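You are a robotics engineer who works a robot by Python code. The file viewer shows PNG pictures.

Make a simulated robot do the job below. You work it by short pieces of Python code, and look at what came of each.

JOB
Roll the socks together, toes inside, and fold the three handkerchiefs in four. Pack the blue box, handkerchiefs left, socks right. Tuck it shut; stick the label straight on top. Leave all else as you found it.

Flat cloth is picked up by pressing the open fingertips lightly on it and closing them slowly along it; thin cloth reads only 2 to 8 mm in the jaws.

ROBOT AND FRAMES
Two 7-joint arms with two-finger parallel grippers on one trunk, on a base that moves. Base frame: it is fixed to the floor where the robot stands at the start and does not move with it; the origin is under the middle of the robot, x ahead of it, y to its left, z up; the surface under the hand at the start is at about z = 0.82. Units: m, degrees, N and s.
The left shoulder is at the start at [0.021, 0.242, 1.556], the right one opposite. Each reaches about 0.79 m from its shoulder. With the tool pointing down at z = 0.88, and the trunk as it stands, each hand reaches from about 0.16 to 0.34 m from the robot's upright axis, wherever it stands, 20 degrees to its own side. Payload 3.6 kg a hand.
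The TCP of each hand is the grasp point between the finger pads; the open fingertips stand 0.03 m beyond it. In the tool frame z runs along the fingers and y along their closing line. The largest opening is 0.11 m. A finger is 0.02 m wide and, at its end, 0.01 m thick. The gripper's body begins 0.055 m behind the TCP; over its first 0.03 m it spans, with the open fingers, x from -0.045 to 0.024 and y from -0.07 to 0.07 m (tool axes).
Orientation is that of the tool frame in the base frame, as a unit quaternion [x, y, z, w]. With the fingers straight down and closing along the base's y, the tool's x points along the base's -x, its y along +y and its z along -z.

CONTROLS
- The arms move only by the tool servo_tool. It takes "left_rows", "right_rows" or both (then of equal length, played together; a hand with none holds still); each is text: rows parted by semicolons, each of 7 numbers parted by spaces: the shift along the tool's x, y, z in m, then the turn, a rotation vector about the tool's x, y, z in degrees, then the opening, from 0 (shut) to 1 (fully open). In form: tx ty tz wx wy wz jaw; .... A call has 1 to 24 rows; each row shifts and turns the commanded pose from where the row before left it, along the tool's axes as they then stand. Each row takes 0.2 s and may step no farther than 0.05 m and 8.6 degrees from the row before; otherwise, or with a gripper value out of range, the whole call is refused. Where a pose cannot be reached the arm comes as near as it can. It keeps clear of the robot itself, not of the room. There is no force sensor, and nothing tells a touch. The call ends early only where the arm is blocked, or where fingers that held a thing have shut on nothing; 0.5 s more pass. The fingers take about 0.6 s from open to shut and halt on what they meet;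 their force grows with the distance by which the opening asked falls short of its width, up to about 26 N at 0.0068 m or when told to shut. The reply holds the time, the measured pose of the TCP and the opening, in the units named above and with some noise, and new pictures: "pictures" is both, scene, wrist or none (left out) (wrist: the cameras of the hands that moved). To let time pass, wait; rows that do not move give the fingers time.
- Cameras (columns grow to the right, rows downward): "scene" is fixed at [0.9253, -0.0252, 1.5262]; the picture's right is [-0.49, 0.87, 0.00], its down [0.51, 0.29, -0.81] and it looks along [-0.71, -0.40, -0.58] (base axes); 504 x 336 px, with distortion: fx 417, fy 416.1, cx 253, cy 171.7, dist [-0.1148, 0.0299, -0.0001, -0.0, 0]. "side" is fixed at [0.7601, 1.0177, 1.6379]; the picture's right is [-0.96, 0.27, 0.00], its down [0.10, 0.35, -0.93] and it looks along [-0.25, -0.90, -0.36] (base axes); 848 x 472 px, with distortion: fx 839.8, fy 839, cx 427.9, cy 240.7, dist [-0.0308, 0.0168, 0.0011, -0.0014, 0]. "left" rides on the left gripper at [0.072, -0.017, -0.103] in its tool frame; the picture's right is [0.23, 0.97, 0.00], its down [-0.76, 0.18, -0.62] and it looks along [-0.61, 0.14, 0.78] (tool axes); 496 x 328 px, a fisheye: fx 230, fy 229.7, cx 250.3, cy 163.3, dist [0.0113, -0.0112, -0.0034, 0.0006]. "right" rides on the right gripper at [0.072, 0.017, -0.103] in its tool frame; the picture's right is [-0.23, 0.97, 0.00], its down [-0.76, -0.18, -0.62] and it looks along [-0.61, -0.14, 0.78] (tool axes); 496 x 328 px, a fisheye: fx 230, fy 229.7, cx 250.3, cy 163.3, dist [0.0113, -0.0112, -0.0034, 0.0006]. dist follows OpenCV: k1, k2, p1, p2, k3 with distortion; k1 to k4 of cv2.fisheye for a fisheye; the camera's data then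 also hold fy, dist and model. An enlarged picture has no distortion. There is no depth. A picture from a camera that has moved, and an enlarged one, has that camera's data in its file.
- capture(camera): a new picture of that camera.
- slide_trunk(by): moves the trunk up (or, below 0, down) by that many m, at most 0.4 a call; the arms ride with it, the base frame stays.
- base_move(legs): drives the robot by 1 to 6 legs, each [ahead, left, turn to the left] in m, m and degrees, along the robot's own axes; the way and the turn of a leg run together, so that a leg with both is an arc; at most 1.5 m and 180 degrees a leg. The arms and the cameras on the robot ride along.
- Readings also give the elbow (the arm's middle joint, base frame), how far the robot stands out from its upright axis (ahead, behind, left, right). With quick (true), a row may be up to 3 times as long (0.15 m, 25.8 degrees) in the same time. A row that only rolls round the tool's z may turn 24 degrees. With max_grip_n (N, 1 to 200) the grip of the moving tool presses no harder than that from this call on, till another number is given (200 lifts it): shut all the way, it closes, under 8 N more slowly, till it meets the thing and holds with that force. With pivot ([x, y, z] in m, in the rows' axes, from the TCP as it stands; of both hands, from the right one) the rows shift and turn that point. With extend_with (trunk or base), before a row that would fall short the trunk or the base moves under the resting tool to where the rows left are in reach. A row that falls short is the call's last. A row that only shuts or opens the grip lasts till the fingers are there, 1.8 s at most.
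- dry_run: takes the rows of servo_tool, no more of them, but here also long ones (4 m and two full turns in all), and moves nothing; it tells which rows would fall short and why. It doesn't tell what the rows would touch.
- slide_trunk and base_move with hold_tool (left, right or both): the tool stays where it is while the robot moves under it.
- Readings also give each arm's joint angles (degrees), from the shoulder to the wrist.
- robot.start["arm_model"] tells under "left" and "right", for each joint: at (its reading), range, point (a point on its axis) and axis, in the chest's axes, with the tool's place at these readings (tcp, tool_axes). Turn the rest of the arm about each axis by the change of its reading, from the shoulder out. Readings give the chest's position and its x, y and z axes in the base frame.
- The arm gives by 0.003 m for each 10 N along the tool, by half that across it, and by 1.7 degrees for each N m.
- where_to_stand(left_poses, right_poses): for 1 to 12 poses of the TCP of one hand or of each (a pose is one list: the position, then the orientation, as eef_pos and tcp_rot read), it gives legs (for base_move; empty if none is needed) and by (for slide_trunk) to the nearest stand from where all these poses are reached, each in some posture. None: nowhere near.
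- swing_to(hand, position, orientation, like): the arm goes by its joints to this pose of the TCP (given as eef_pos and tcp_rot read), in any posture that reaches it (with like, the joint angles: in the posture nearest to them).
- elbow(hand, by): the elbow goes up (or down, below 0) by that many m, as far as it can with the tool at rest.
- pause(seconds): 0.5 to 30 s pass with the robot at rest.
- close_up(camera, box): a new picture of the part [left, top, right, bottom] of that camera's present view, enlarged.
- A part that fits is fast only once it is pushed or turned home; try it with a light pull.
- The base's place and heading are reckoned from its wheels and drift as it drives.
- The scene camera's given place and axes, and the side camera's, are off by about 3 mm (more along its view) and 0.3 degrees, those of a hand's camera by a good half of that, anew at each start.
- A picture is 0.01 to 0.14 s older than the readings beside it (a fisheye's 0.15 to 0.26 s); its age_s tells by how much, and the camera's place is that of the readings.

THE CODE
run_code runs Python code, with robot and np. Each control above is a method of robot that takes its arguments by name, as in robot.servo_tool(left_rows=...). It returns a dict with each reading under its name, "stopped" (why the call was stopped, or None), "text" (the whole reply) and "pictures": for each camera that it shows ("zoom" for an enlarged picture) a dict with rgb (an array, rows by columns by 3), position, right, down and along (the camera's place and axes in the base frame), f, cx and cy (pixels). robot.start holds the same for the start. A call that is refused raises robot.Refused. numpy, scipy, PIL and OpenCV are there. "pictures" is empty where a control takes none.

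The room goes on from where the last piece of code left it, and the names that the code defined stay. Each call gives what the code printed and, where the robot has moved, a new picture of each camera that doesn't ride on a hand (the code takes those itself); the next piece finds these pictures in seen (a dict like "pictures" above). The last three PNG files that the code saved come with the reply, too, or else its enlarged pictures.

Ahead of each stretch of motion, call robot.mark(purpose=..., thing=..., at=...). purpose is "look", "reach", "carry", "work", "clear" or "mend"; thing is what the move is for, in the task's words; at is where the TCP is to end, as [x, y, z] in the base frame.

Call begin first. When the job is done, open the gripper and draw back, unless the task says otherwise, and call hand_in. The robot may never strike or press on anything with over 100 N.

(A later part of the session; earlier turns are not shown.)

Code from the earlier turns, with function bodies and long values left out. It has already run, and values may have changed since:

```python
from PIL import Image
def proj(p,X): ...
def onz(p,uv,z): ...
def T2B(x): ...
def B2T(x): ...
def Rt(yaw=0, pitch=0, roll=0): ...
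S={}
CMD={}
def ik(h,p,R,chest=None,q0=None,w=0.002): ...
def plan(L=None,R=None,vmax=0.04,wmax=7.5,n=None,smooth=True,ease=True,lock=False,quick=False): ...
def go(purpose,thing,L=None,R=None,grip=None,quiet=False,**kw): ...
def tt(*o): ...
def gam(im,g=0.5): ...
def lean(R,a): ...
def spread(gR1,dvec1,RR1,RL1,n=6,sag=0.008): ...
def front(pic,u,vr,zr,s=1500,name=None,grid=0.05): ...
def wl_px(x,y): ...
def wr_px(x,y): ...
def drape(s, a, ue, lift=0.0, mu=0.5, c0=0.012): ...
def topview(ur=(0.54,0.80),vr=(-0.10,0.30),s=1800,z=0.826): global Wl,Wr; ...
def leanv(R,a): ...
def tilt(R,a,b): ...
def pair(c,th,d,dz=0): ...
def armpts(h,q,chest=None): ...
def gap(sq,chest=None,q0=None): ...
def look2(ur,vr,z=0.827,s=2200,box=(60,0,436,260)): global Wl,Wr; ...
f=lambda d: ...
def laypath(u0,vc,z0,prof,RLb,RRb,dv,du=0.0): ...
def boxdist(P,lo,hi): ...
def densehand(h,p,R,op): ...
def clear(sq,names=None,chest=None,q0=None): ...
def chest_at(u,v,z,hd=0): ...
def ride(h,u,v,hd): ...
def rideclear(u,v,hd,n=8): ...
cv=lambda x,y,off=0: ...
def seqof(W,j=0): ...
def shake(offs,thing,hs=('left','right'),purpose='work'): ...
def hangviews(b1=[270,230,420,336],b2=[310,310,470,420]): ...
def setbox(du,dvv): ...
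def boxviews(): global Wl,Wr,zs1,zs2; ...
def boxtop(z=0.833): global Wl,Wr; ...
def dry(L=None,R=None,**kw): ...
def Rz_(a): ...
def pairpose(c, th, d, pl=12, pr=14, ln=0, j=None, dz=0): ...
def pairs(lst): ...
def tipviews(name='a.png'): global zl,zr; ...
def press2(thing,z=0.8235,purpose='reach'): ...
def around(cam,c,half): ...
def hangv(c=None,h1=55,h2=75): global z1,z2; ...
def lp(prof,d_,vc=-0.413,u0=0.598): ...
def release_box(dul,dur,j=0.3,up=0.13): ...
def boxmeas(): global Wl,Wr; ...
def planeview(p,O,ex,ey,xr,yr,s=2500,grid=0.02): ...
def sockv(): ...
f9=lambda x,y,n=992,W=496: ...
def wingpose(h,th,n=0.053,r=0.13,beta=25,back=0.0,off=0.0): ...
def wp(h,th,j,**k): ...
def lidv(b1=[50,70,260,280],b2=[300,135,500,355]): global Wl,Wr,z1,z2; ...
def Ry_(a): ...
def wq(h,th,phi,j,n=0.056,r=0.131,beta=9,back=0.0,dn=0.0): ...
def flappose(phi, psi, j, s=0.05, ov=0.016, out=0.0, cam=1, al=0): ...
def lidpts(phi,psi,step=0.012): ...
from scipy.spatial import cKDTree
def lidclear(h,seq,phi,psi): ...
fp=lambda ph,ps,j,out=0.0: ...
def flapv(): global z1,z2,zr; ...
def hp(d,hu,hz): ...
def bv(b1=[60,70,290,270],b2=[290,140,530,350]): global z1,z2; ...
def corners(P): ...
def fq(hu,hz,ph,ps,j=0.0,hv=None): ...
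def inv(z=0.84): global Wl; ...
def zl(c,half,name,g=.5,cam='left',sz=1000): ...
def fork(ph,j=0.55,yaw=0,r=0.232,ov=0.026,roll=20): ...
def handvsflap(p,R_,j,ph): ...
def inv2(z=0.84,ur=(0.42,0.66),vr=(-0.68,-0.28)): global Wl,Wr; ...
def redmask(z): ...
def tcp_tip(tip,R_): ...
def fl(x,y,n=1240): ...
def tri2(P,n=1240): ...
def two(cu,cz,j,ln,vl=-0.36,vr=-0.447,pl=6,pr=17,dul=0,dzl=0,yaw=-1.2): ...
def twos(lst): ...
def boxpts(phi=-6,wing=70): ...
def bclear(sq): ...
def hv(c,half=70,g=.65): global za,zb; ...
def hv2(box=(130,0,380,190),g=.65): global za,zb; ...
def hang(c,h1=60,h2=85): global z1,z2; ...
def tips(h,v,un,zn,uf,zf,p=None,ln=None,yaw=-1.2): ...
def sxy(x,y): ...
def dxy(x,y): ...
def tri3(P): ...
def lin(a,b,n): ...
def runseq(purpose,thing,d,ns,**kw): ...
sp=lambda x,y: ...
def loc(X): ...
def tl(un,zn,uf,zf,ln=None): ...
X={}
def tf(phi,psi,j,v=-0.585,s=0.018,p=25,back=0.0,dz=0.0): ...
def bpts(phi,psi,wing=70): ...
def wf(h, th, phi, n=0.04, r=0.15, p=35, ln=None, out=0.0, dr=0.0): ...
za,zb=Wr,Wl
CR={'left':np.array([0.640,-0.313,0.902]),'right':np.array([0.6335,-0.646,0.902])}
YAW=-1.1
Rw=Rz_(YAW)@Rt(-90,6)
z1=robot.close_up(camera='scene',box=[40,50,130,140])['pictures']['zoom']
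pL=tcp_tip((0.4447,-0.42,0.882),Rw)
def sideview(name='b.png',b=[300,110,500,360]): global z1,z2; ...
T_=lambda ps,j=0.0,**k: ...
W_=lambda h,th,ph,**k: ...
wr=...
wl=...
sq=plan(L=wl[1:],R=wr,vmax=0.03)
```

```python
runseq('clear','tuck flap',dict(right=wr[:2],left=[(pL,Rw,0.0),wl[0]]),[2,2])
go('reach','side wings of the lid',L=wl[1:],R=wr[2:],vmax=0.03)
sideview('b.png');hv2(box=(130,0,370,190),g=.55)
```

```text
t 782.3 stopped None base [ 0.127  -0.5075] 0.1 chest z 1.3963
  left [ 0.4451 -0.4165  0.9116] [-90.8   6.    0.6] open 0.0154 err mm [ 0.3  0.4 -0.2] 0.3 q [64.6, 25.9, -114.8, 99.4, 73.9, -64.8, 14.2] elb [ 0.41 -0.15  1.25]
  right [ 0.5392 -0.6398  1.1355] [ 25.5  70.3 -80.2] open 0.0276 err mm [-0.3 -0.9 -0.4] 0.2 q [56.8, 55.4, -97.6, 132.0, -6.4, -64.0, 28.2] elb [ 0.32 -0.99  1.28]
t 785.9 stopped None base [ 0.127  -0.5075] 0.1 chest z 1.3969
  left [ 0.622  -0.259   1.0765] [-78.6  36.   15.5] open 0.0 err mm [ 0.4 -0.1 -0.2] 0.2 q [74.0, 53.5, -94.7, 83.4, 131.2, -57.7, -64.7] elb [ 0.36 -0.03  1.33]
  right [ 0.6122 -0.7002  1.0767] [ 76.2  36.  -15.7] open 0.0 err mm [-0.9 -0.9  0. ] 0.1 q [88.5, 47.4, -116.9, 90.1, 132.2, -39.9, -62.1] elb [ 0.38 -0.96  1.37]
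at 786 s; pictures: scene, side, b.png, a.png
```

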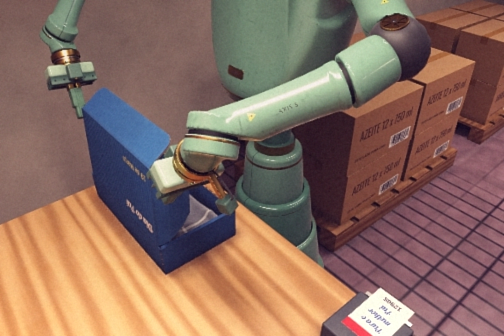

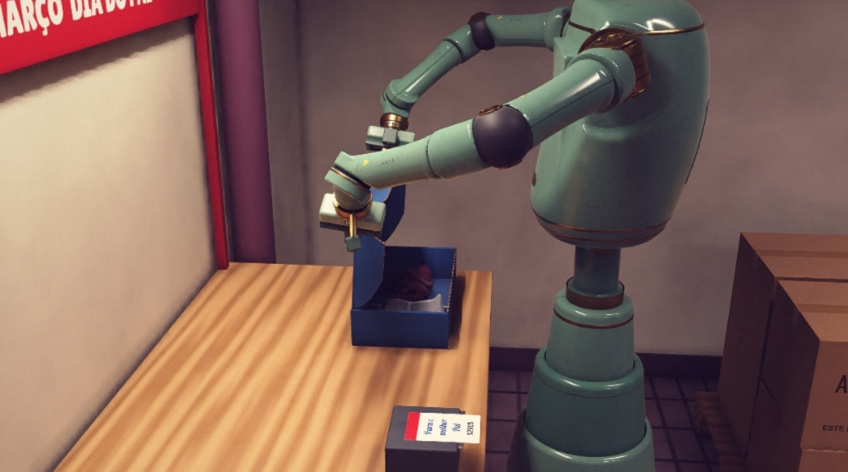

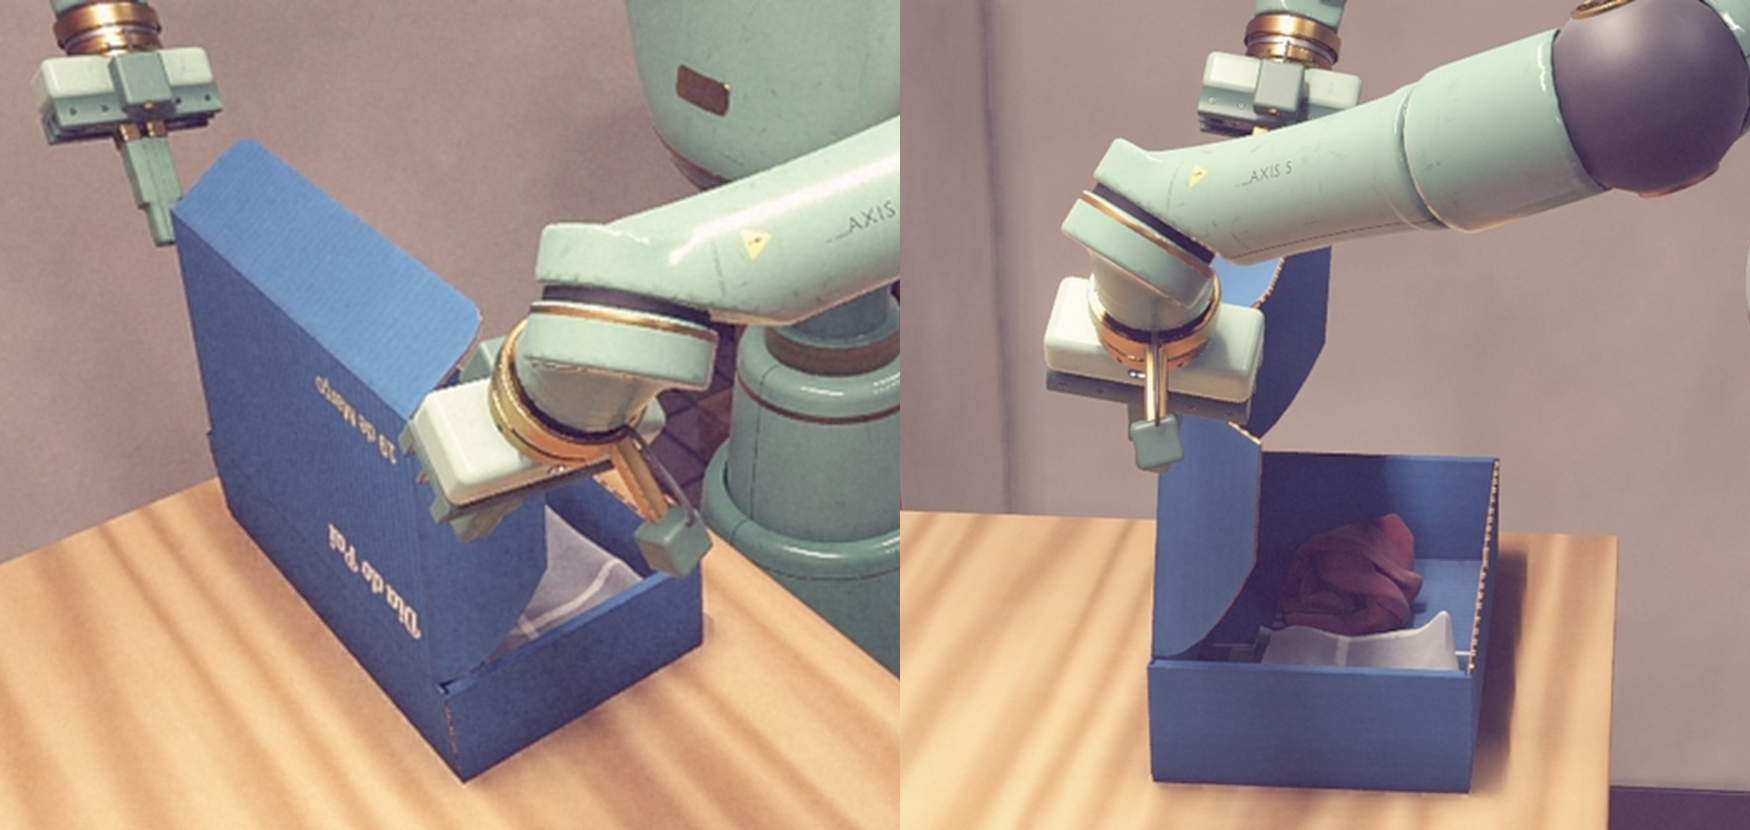

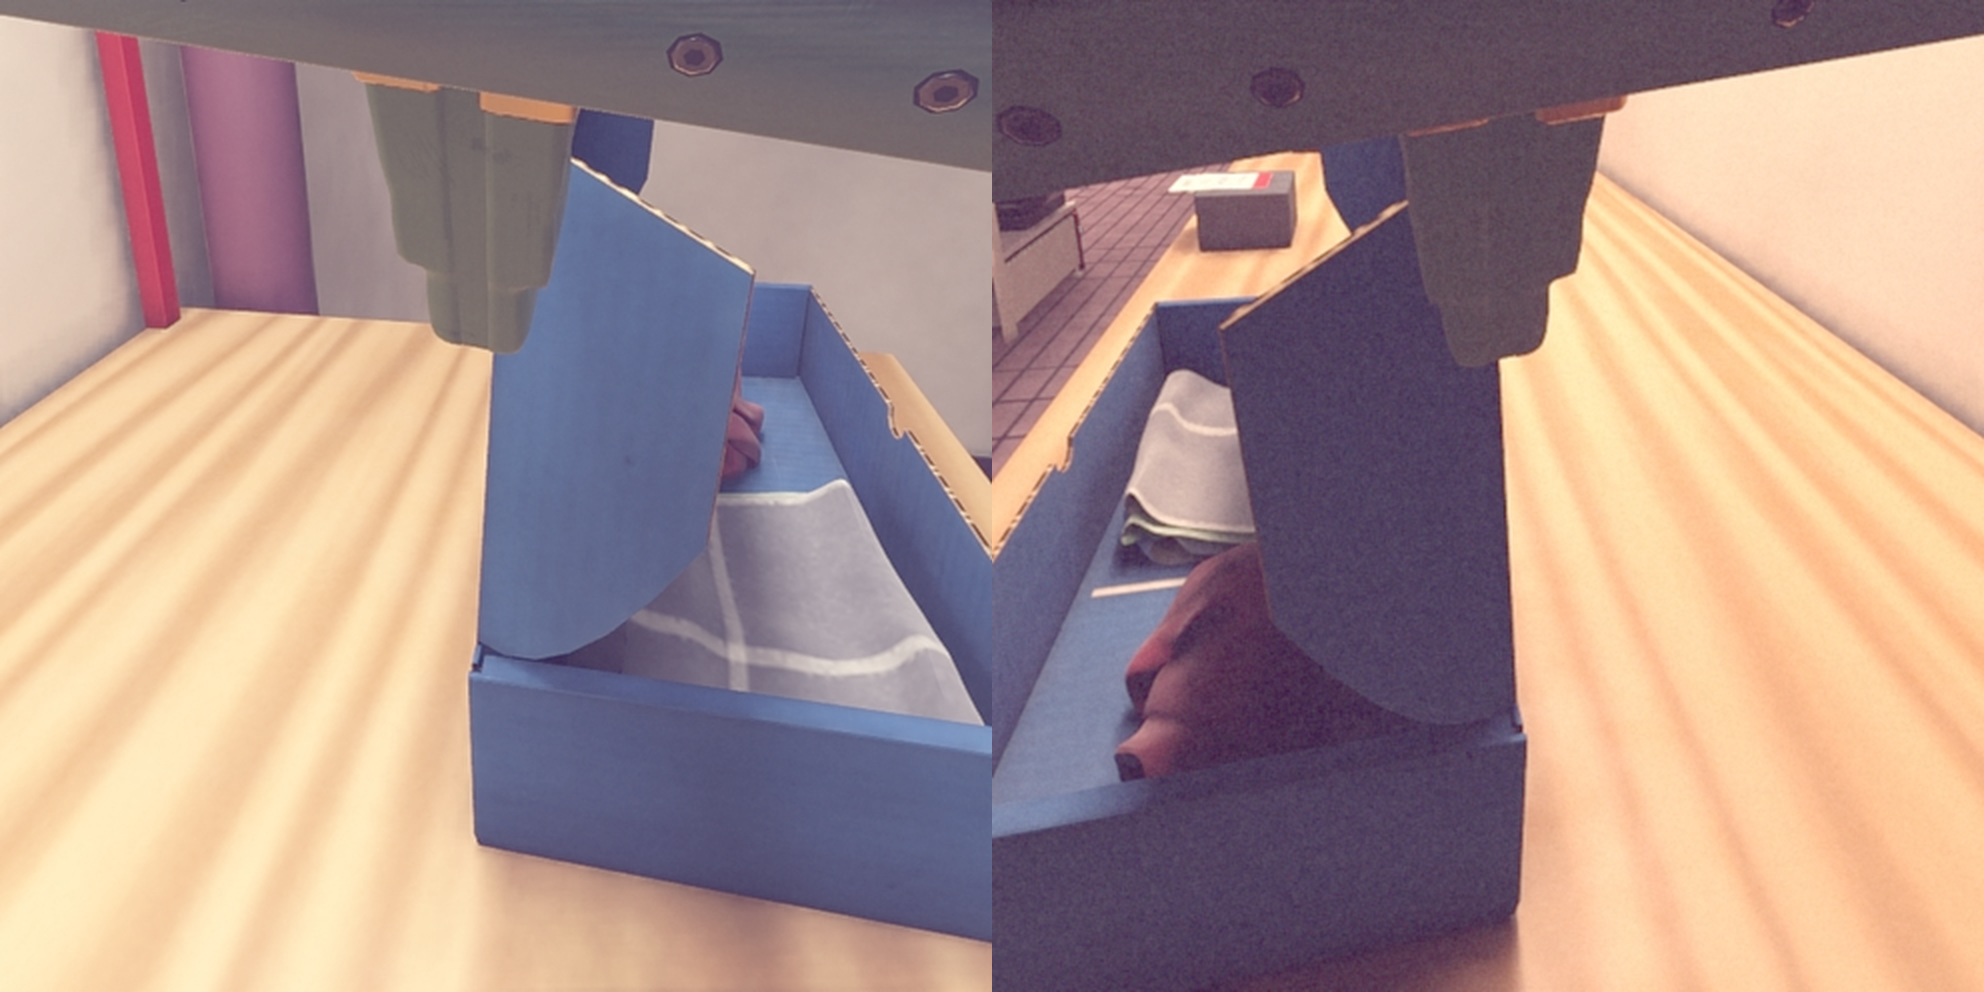

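```python
from scipy.optimize import least_squares
def onv(z,px,v):
    # ray through a pixel onto the plane of constant v (table frame)
    a=B2T(onz(z,px,0.0));b=B2T(onz(z,px,0.5));t=(v-a[1])/(b[1]-a[1]);return a+t*(b-a)
s1=lambda x,y:(np.array([x+180,y])+.5)/2.5-.5
for k,p,v in[('creaseR',(172,211),-0.642),('creaseL',(405,418),-0.3025)]:
    Xc=onv(z1,s1(*p),v);print(k,Xc.round(4),np.degrees(np.arctan2(0.6332-Xc[0],Xc[2]-0.8995)).round(1))
def flapang(p1,p2,ph):
    c=np.array([0.6332,0,0.8995])+Ry_(-ph)@[0,0,0.1885]
    def f(x):
        t=c+Ry_(-ph-x[0])@[0,0,0.07];a=proj(z1,T2B(t+[0,-0.62,0]));b=proj(z1,T2B(t+[0,-0.33,0]));d=(b-a)/np.linalg.norm(b-a)
        return [np.cross(np.r_[d,0],np.r_[s1(*p)-a,0])[2] for p in(p1,p2)]
    r=least_squares(f,[60]);return r.x,r.fun
print(flapang((262,143),(465,297),3))
def wingpt(h,th,ph,n,r):
    s=1 if h=='left' else -1
    return CR[h]+Rz_(YAW)@Ry_(-ph)@(Rz_(s*th)@np.array([0,s*n,0])+[0,0,r])
def wingfit(h,z,pts):
    f=lambda x:np.concatenate([proj(z,T2B(wingpt(h,x[0],x[1],0.072,r)))-p for r,p in zip((0.156,0.083),pts)])
    r=least_squares(f,[70,0]);print(h,'theta,phi',r.x.round(1),r.fun.round(1))
wingfit('left',zb,[fl(753,270,992),fl(706,548,992)]);wingfit('right',za,[fl(1221-992,328,992),fl(1277-992,625,992)])
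```

```text
creaseR [ 0.6176 -0.642   1.0814] 4.9
creaseL [ 0.6227 -0.3025  1.0904] 3.2
(array([48.9056]), array([-3.1519, -2.5529]))
left theta,phi [72.9 -0.3] [ 4.9 -2.4 -8.6  0.3]
right theta,phi [56.   4.2] [-1.7 -2.7  2.1  1.3]
at 786 s; pictures: none, as the robot has not moved
```

```python
ws=[(58,4,0.006),(68,4,0),(80,4,0),(90,4,0),(97,4,0)]
go('work','side wings of the lid: fold in',L=[W_('left',t,p,out=o) for t,p,o in ws],R=[W_('right',t,p,out=o) for t,p,o in ws],vmax=0.007,lock=True)
sideview('b.png');hv2(box=(130,0,370,190),g=.55)
```

```text
t 788.1 stopped None base [ 0.127  -0.5075] 0.1 chest z 1.3974
  left [ 0.5915 -0.2892  1.0725] [-75.6  36.7  19.1] open 0.0 err mm [ 0.4  0.2 -0.2] 0.2 q [74.8, 56.0, -98.8, 94.8, 121.0, -47.6, -58.6] elb [ 0.35 -0.02  1.34]
  right [ 0.5829 -0.6694  1.073 ] [ 73.7  36.5 -18.8] open 0.0 err mm [-0.9 -1.7  0.3] 0.2 q [92.3, 46.2, -123.9, 99.5, 119.6, -28.5, -52.8] elb [ 0.39 -0.96  1.38]
at 788 s; pictures: scene, side, b.png, a.png
```

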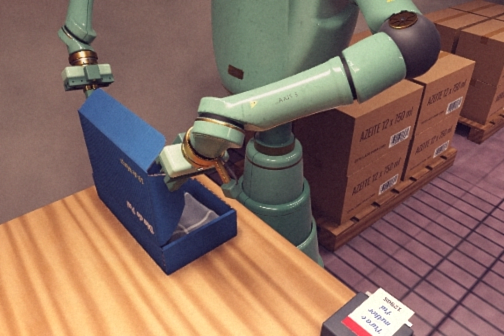

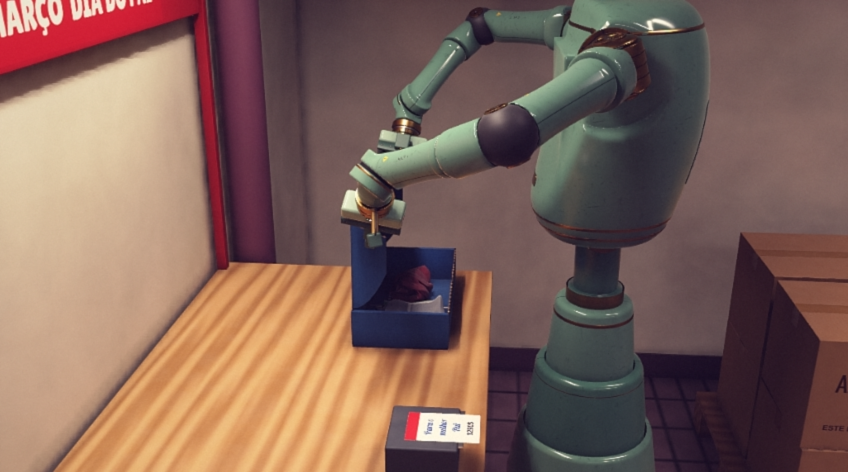

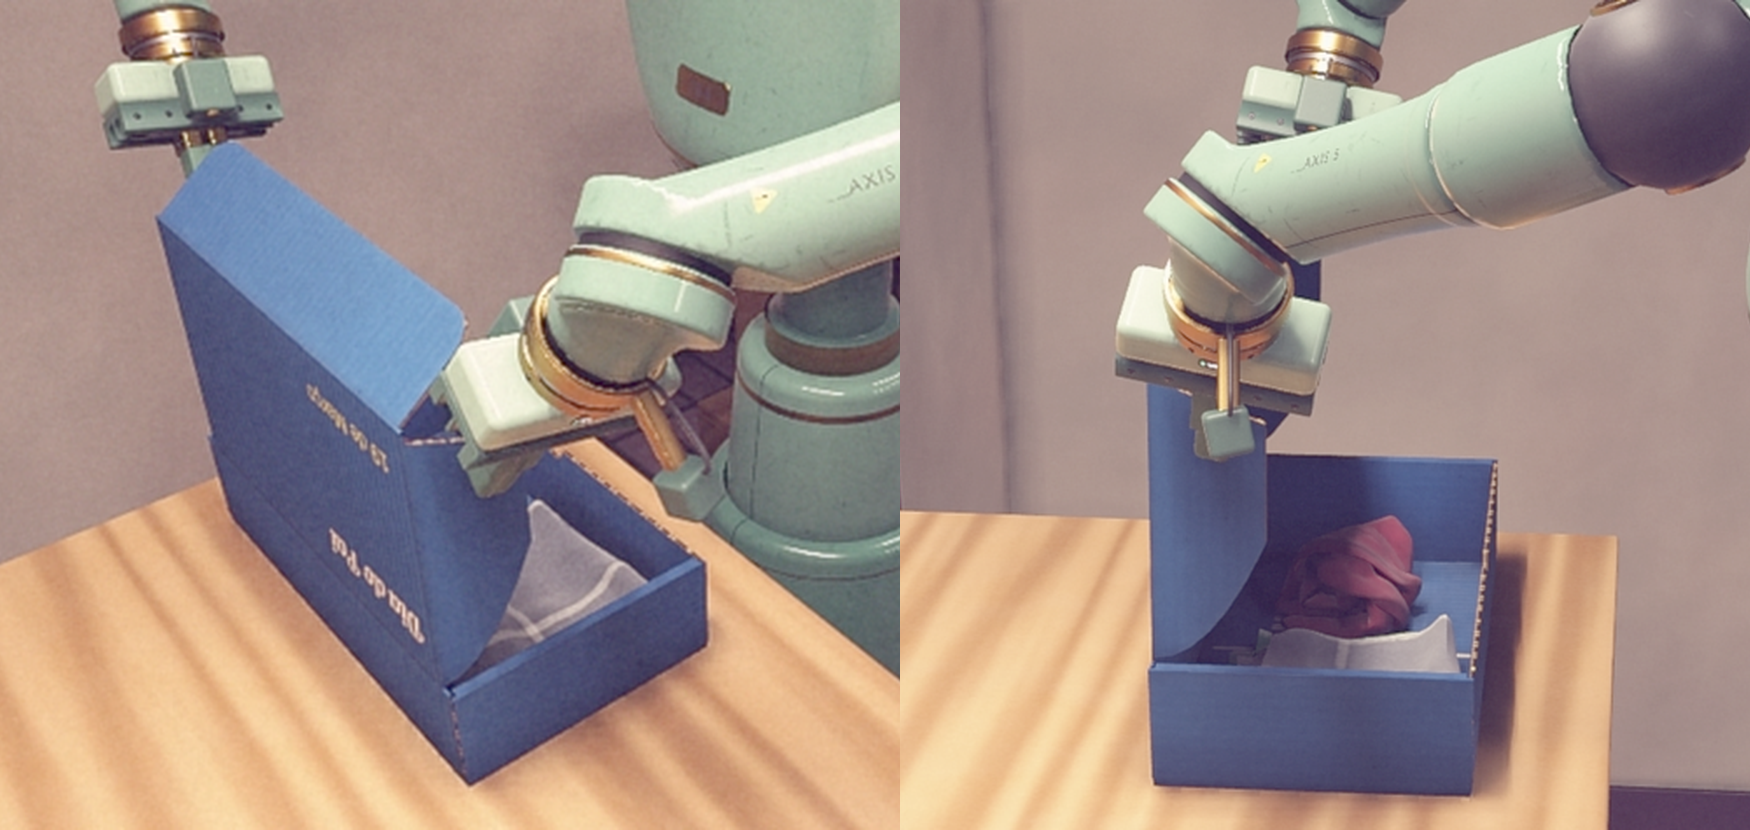

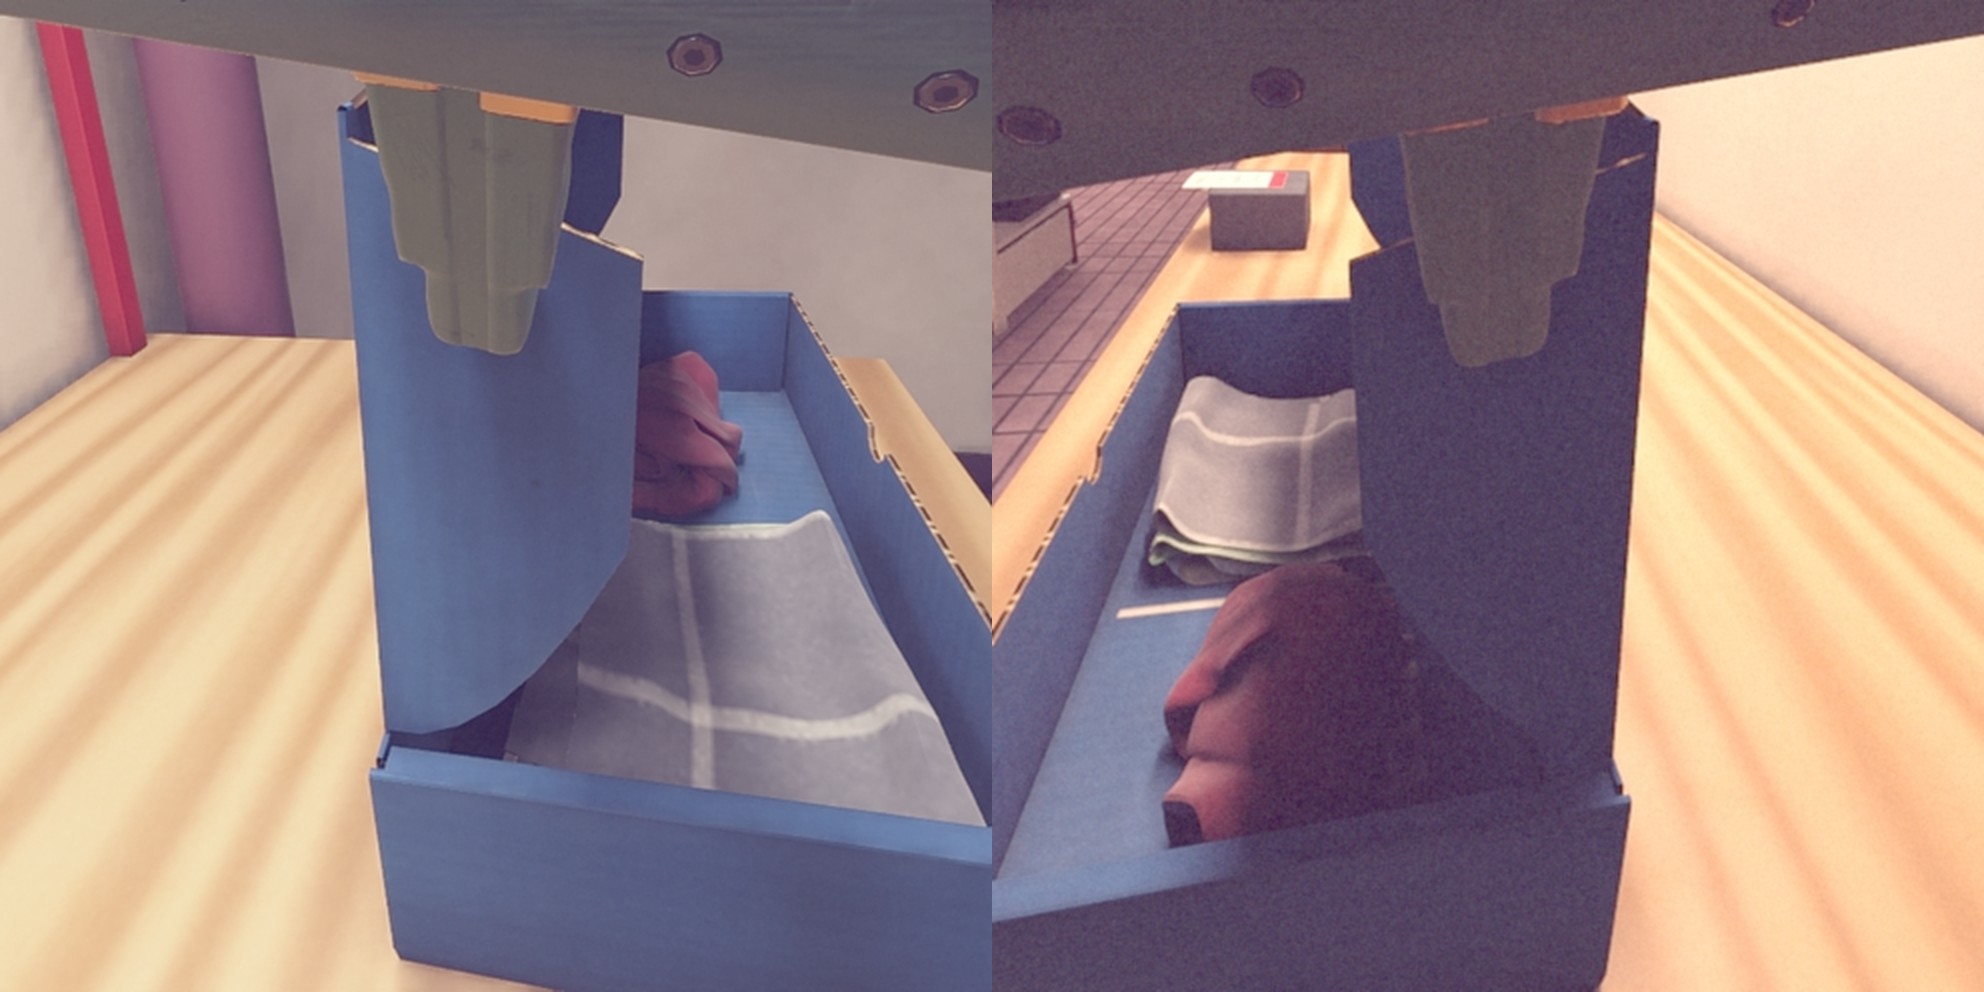

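```python
A_=lambda x,y:fl(x-992,y,992);B_=lambda x,y:fl(x,y,992)
print('L wall inner',[B2T(onz(zb,B_(*p),0.903)).round(4) for p in[(392,741),(700,781),(990,826)]],'outer',[B2T(onz(zb,B_(*p),0.901)).round(4) for p in[(372,768),(990,862)]])
print('R wall inner',[B2T(onz(za,A_(*p),0.903)).round(4) for p in[(992,882),(1200,843)]],'outer',[B2T(onz(za,A_(*p),0.901)).round(4) for p in[(1630,797),(992,920)]])
# wing corners seen by both hand cameras
tri3({'wLtop':((642,260),(1350,140)),'wLlow':((628,555),(1350,197)),'wRlow':((621,197),(1363,550)),'FRin':((790,294),(992,882))})
for v in(-0.308,-0.312): print('creaseL',onv(zb,B_(340,106),v).round(4),'hingeL',onv(zb,B_(385,733),v).round(4))
for v in(-0.640,-0.644): print('creaseR',onv(za,A_(1658,122),v).round(4),'hingeR',onv(za,A_(1615,760),v).round(4))
for z in(1.055,1.06): print('wLtop',B2T(onz(zb,B_(642,260),z)).round(4),'wRtop',B2T(onz(za,A_(1351,261),z)).round(4))
```

```text
L wall inner [array([ 0.6392, -0.3197,  0.903 ]), array([ 0.5498, -0.3195,  0.903 ]), array([ 0.4781, -0.3176,  0.903 ])] outer [array([ 0.6433, -0.3128,  0.901 ]), array([ 0.4812, -0.3105,  0.901 ])]
R wall inner [array([ 0.4747, -0.6493,  0.903 ]), array([ 0.5219, -0.6491,  0.903 ])] outer [array([ 0.6375, -0.656 ,  0.901 ]), array([ 0.4773, -0.656 ,  0.901 ])]
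wLtop [ 0.5632 -0.3748  1.0364] [0.0003, 0.0003]
wLlow [ 0.5669 -0.311   0.9843] [0.0018, 0.0018]
wRlow [ 0.5649 -0.645   0.9846] [0.0028, 0.0028]
FRin [ 0.4633 -0.6481  0.907 ] [0.0121, 0.0121]
creaseL [ 0.6271 -0.308   1.0952] hingeL [ 0.6356 -0.308   0.9218]
creaseL [ 0.6288 -0.312   1.0947] hingeL [ 0.6375 -0.312   0.9163]
creaseR [ 0.6281 -0.64    1.0907] hingeR [ 0.6404 -0.64    0.8926]
creaseR [ 0.6262 -0.644   1.0913] hingeR [ 0.6381 -0.644   0.8985]
wLtop [ 0.5646 -0.324   1.055 ] wRtop [ 0.5588 -0.6328  1.055 ]
wLtop [ 0.565  -0.3103  1.06  ] wRtop [ 0.5585 -0.6464  1.06  ]
at 788 s; pictures: none, as the robot has not moved
```

```python
def fitoff(z,pts,lines=()):
    # box frame: origin back edge middle at table level; x ahead,y left. returns shift of the box as this camera sees it
    def f(x):
        T=lambda P:T2B(np.array([x[0],x[1],x[2]])+Rz_(x[3])@np.array(P))
        return np.concatenate([proj(z,T(P))-p for P,p in pts])
    r=least_squares(f,[0.638,-0.48,0.8235,-1]);return r.x,r.fun
H=0.0785;Wo=0.178;Wi=0.1685;D=0.193
ptsL=[((0,Wo,H-0.002),B_(372,768)),((0,Wo,0.001),B_(397,953)),((-D+0.003,-Wi,H),B_(790,294)),((-D+0.003,-Wi,0.003),B_(783,391))]
ptsR=[((0,-Wo,H-0.002),A_(1630,797)),((0,-Wo,0.001),A_(1605,985)),((-D+0.003,Wi,H),A_(1178,305)),((-D+0.003,Wi,0.003),A_(1186,395))]
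xl,e=fitoff(zb,ptsL);print(xl.round(4),e.round(1));xr,e=fitoff(za,ptsR);print(xr.round(4),e.round(1))
print(zb['position'],za['position'],zb.get('age_s'))
```

```text
[ 0.6411 -0.4866  0.8299 -0.0871] [ 0.2 -0.9 -0.1  0.7  0.4 -0.2 -0.6  0.9]
[ 0.6376 -0.4823  0.8306 -0.7144] [-0.8 -0.8  0.9  0.8 -0.6  1.9  0.5 -1.7]
[ 0.4774 -0.3545  1.1112] [ 0.2524 -0.93    1.1119] 0.223
at 788 s; pictures: none, as the robot has not moved
```

```python
z1=robot.close_up(camera='scene',box=[130,130,250,280])['pictures']['zoom'];z2=robot.close_up(camera='side',box=[335,205,465,355])['pictures']['zoom']
print(z1['rgb'].shape,z2['rgb'].shape)
Image.fromarray(gam(z1['rgb'],.6)).resize((z1['rgb'].shape[1]*3,z1['rgb'].shape[0]*3),Image.LANCZOS).save('a.png')
Image.fromarray(gam(z2['rgb'],.55)).resize((z2['rgb'].shape[1]*2,z2['rgb'].shape[0]*2),Image.LANCZOS).save('b.png')
```

```text
(332, 504, 3) (475, 848, 3)
at 788 s; pictures: a.png, b.png
```

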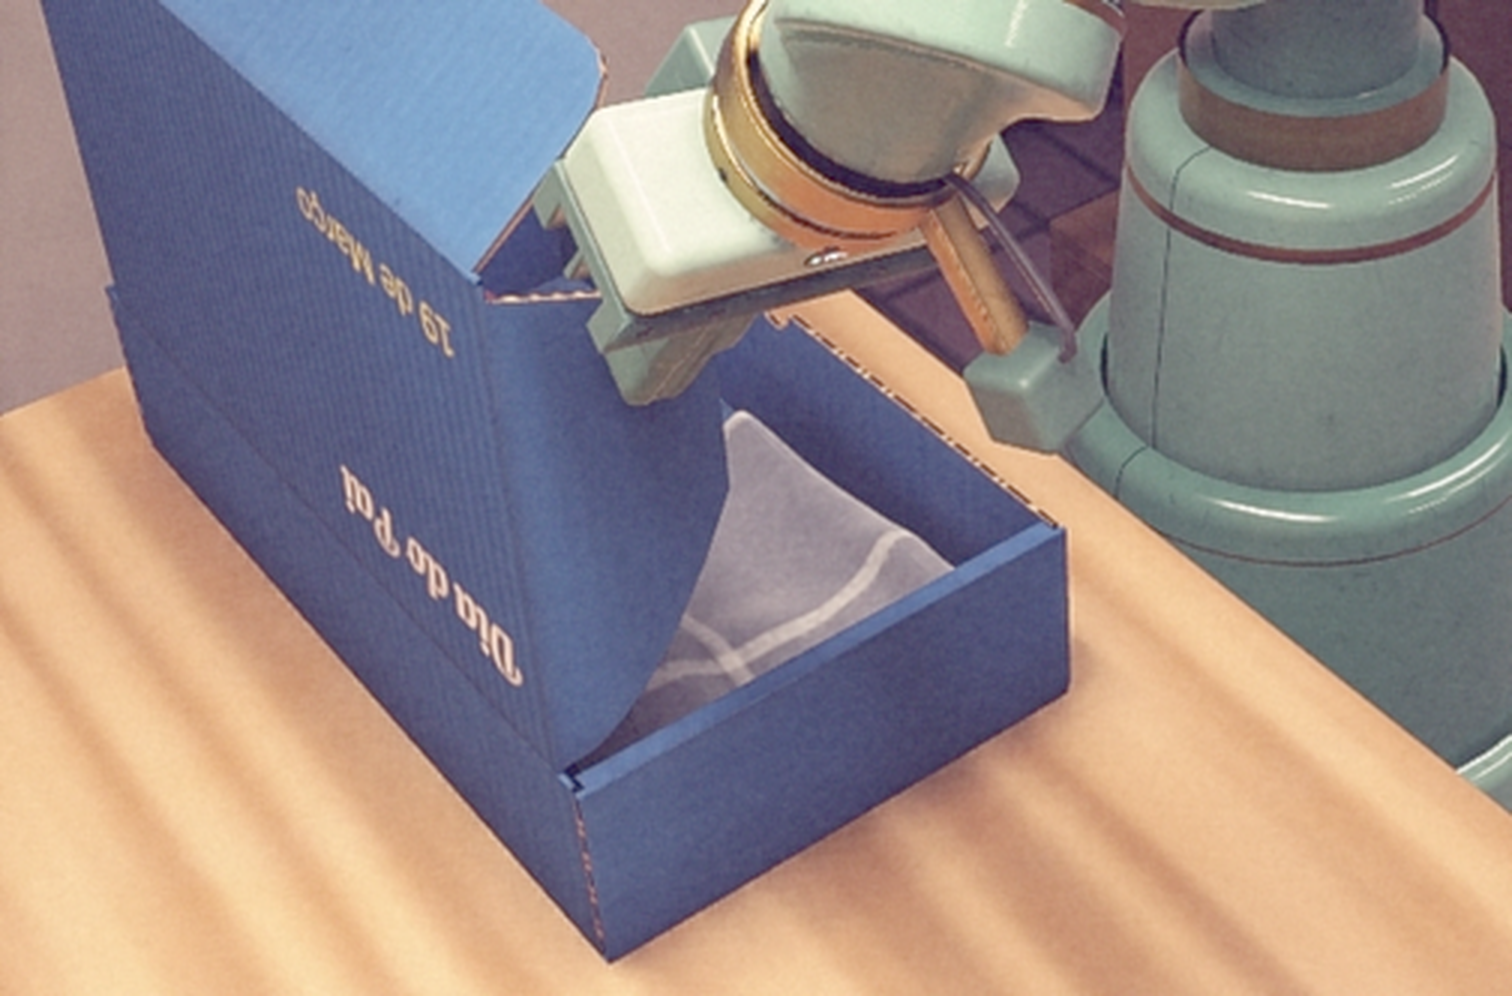

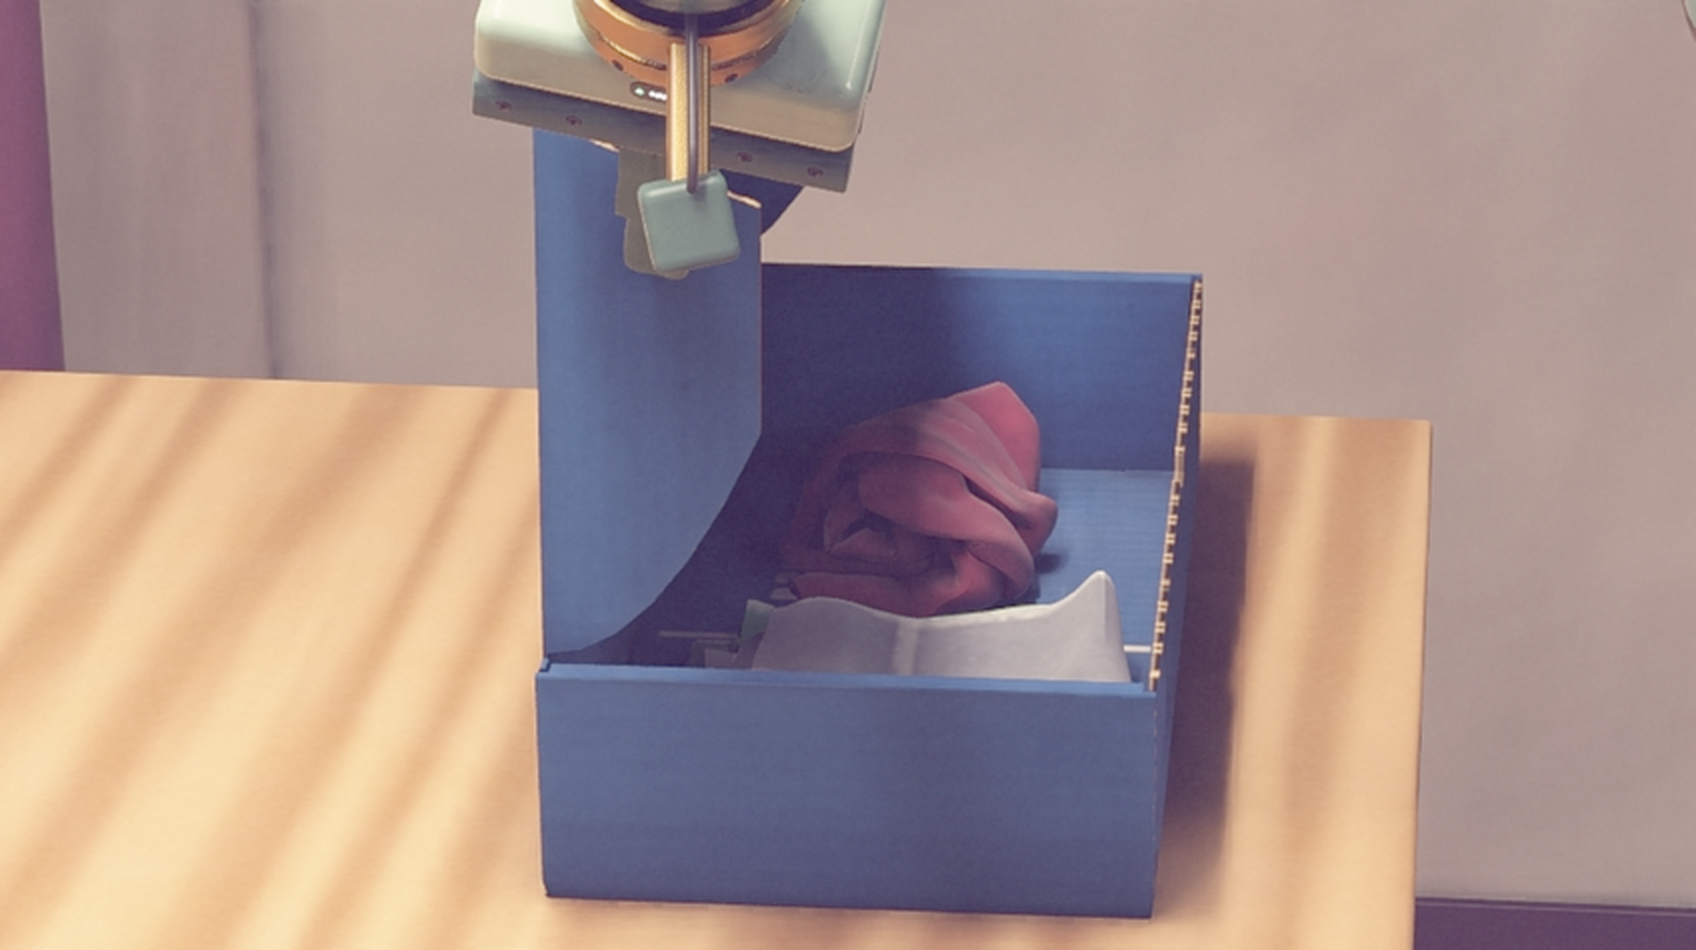

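```python
P={'wLlow':((728,488),(762,432)),'FL':((1064,532),(1153,692)),'FLb':((1069,692),(1151,916)),'BLb':((610,962),(547,896)),'BL':((580,795),(537,674)),'BLin':((577,773),(552,661)),'hingeL':((562,772),(544,660))}
for k,(a,b) in P.items():
    X[k],e=tt((z1,(np.array(a)+.5)/3-.5),(z2,(np.array(b)+.5)/2-.5));print(k,np.round(X[k],4),e)
print('creaseL',onv(z1,(np.array([478,277])+.5)/3-.5,-0.2955).round(4))
# wings against the walls in each hand camera's own fit
def wingfit2(h,z,x,top,low,cr):
    s=1 if h=='left' else -1
    T=lambda P:T2B(np.array(x[:3])+Rz_(x[3])@np.array(P))
    def f(y):
        th,ph,w,r1,r2=y
        W=lambda n,r:T(np.array([-0.002,s*0.1665,H])+Ry_(-ph)@(Rz_(s*th)@np.array([0,s*n,0])+[0,0,r]))
        return np.r_[proj(z,W(w,r1))-top,proj(z,W(w,r2))-low,proj(z,W(0,0.188))-cr,(w-0.072)*1500,(r1-0.156)*700,(r2-0.083)*700]
    r=least_squares(f,[95,1,0.072,0.156,0.083]);print(h,r.x.round(3),r.fun.round(1))
wingfit2('left',zb,xl,B_(642,260),B_(628,555),B_(340,106));wingfit2('right',za,xr,A_(1351,261),A_(1363,550),A_(1658,122))
```

```text
wLlow [ 0.5618 -0.2923  0.9797] [0.0013, 0.0013]
FL [ 0.4388 -0.2814  0.8995] [0.0015, 0.0015]
FLb [ 0.4385 -0.282   0.8206] [0.0009, 0.0009]
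BLb [ 0.6325 -0.2818  0.8204] [0.0007, 0.0007]
BL [ 0.6329 -0.2808  0.8999] [0.0006, 0.0006]
BLin [ 0.6292 -0.2887  0.9009] [0.0005, 0.0005]
hingeL [ 0.6323 -0.2932  0.8992] [0.0001, 0.0001]
creaseL [ 0.6291 -0.2955  1.0887]
left [76.91   2.143  0.07   0.156  0.085] [ 0.1 -0.1 -1.8 -0.5  1.1  5.4 -2.8  0.3  1.1]
right [87.986  2.786  0.068  0.156  0.084] [ 1.9 -0.   1.5 -0.2 -2.4 11.3 -5.4 -0.2  0.4]
at 788 s; pictures: none, as the robot has not moved
```

```python
def WT(h,ph,lat=0.0063,n=0.0404,r=0.154,p=None,ln=None):
    s=1 if h=='left' else -1
    p=np.interp(ph,[15,68],[35,21]) if p is None else p;ln=np.interp(ph,[0,68],[11,15]) if ln is None else ln
    c=CR[h]+Rz_(YAW)@Ry_(-ph)@np.array([-n,-s*lat,r]);R_=Rz_(YAW)@lean(Rt(-90*s,p),ln)
    return c-R_@np.array([-0.01,0,0.03]),R_,0.0
for h in('left','right'):
    print(h,(WT(h,2,lat=0.0028)[0]-CMD[h][0]).round(4));q=np.array(S[h+'_joint angles'])
    for ph in(2,20,35,50,68):
        w=WT(h,ph,r=0.151);q,e,el=ik(h,*w[:2],None,q);print(' ',ph,q.round(),round(e,4),densehand(h,*w[:2],0)[:,2].min().round(4))
st=[(2,0.154),(5,0.152),(10,0.151),(15,0.151),(20,0.151)]
go('work','lid: close with the wings in',L=[WT('left',p,r=r) for p,r in st],R=[WT('right',p,r=r) for p,r in st],vmax=0.008,lock=True)
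sideview('b.png');hv2(box=(130,0,370,190),g=.55)
```

```text
left [-0.0001 -0.      0.0003]
  2 [ 75.  55. -99.  95. 120. -47. -58.] 0.0001 1.0397
  20 [  73.   60. -103.  104.  108.  -40.  -52.] 0.0001 1.0185
  35 [  72.   61. -108.  110.   90.  -36.  -39.] 0.0001 0.9921
  50 [  68.   60. -109.  112.   72.  -35.  -24.] 0.0 0.9588
  68 [  60.   56. -107.  109.   56.  -38.  -12.] 0.0001 0.9131
right [-0.0001  0.      0.0003]
  2 [  92.   45. -124.   99.  119.  -28.  -52.] 0.0001 1.0397
  20 [  95.   46. -133.  108.   95.  -18.  -33.] 0.0001 1.0185
  35 [  88.   47. -129.  113.   66.  -25.   -5.] 0.0001 0.9921
  50 [  78.   48. -123.  114.   52.  -34.    7.] 0.0001 0.9588
  68 [  69.   44. -120.  110.   43.  -40.   15.] 0.0001 0.9131
t 790.2 stopped None base [ 0.127  -0.5075] 0.1 chest z 1.3981
  left [ 0.5473 -0.2923  1.0493] [-73.8  35.7  21.3] open 0.0 err mm [0.6 0.2 0.2] 0.3 q [72.6, 59.9, -102.4, 104.0, 108.1, -40.1, -52.5] elb [ 0.33 -0.01  1.33]
  right [ 0.5384 -0.6644  1.0487] [ 71.6  35.8 -21.1] open 0.0 err mm [-1.  -1.6 -0.4] 0.3 q [87.4, 49.6, -122.9, 108.2, 93.2, -25.5, -32.5] elb [ 0.37 -0.97  1.37]
at 790 s; pictures: scene, side, b.png, a.png
```

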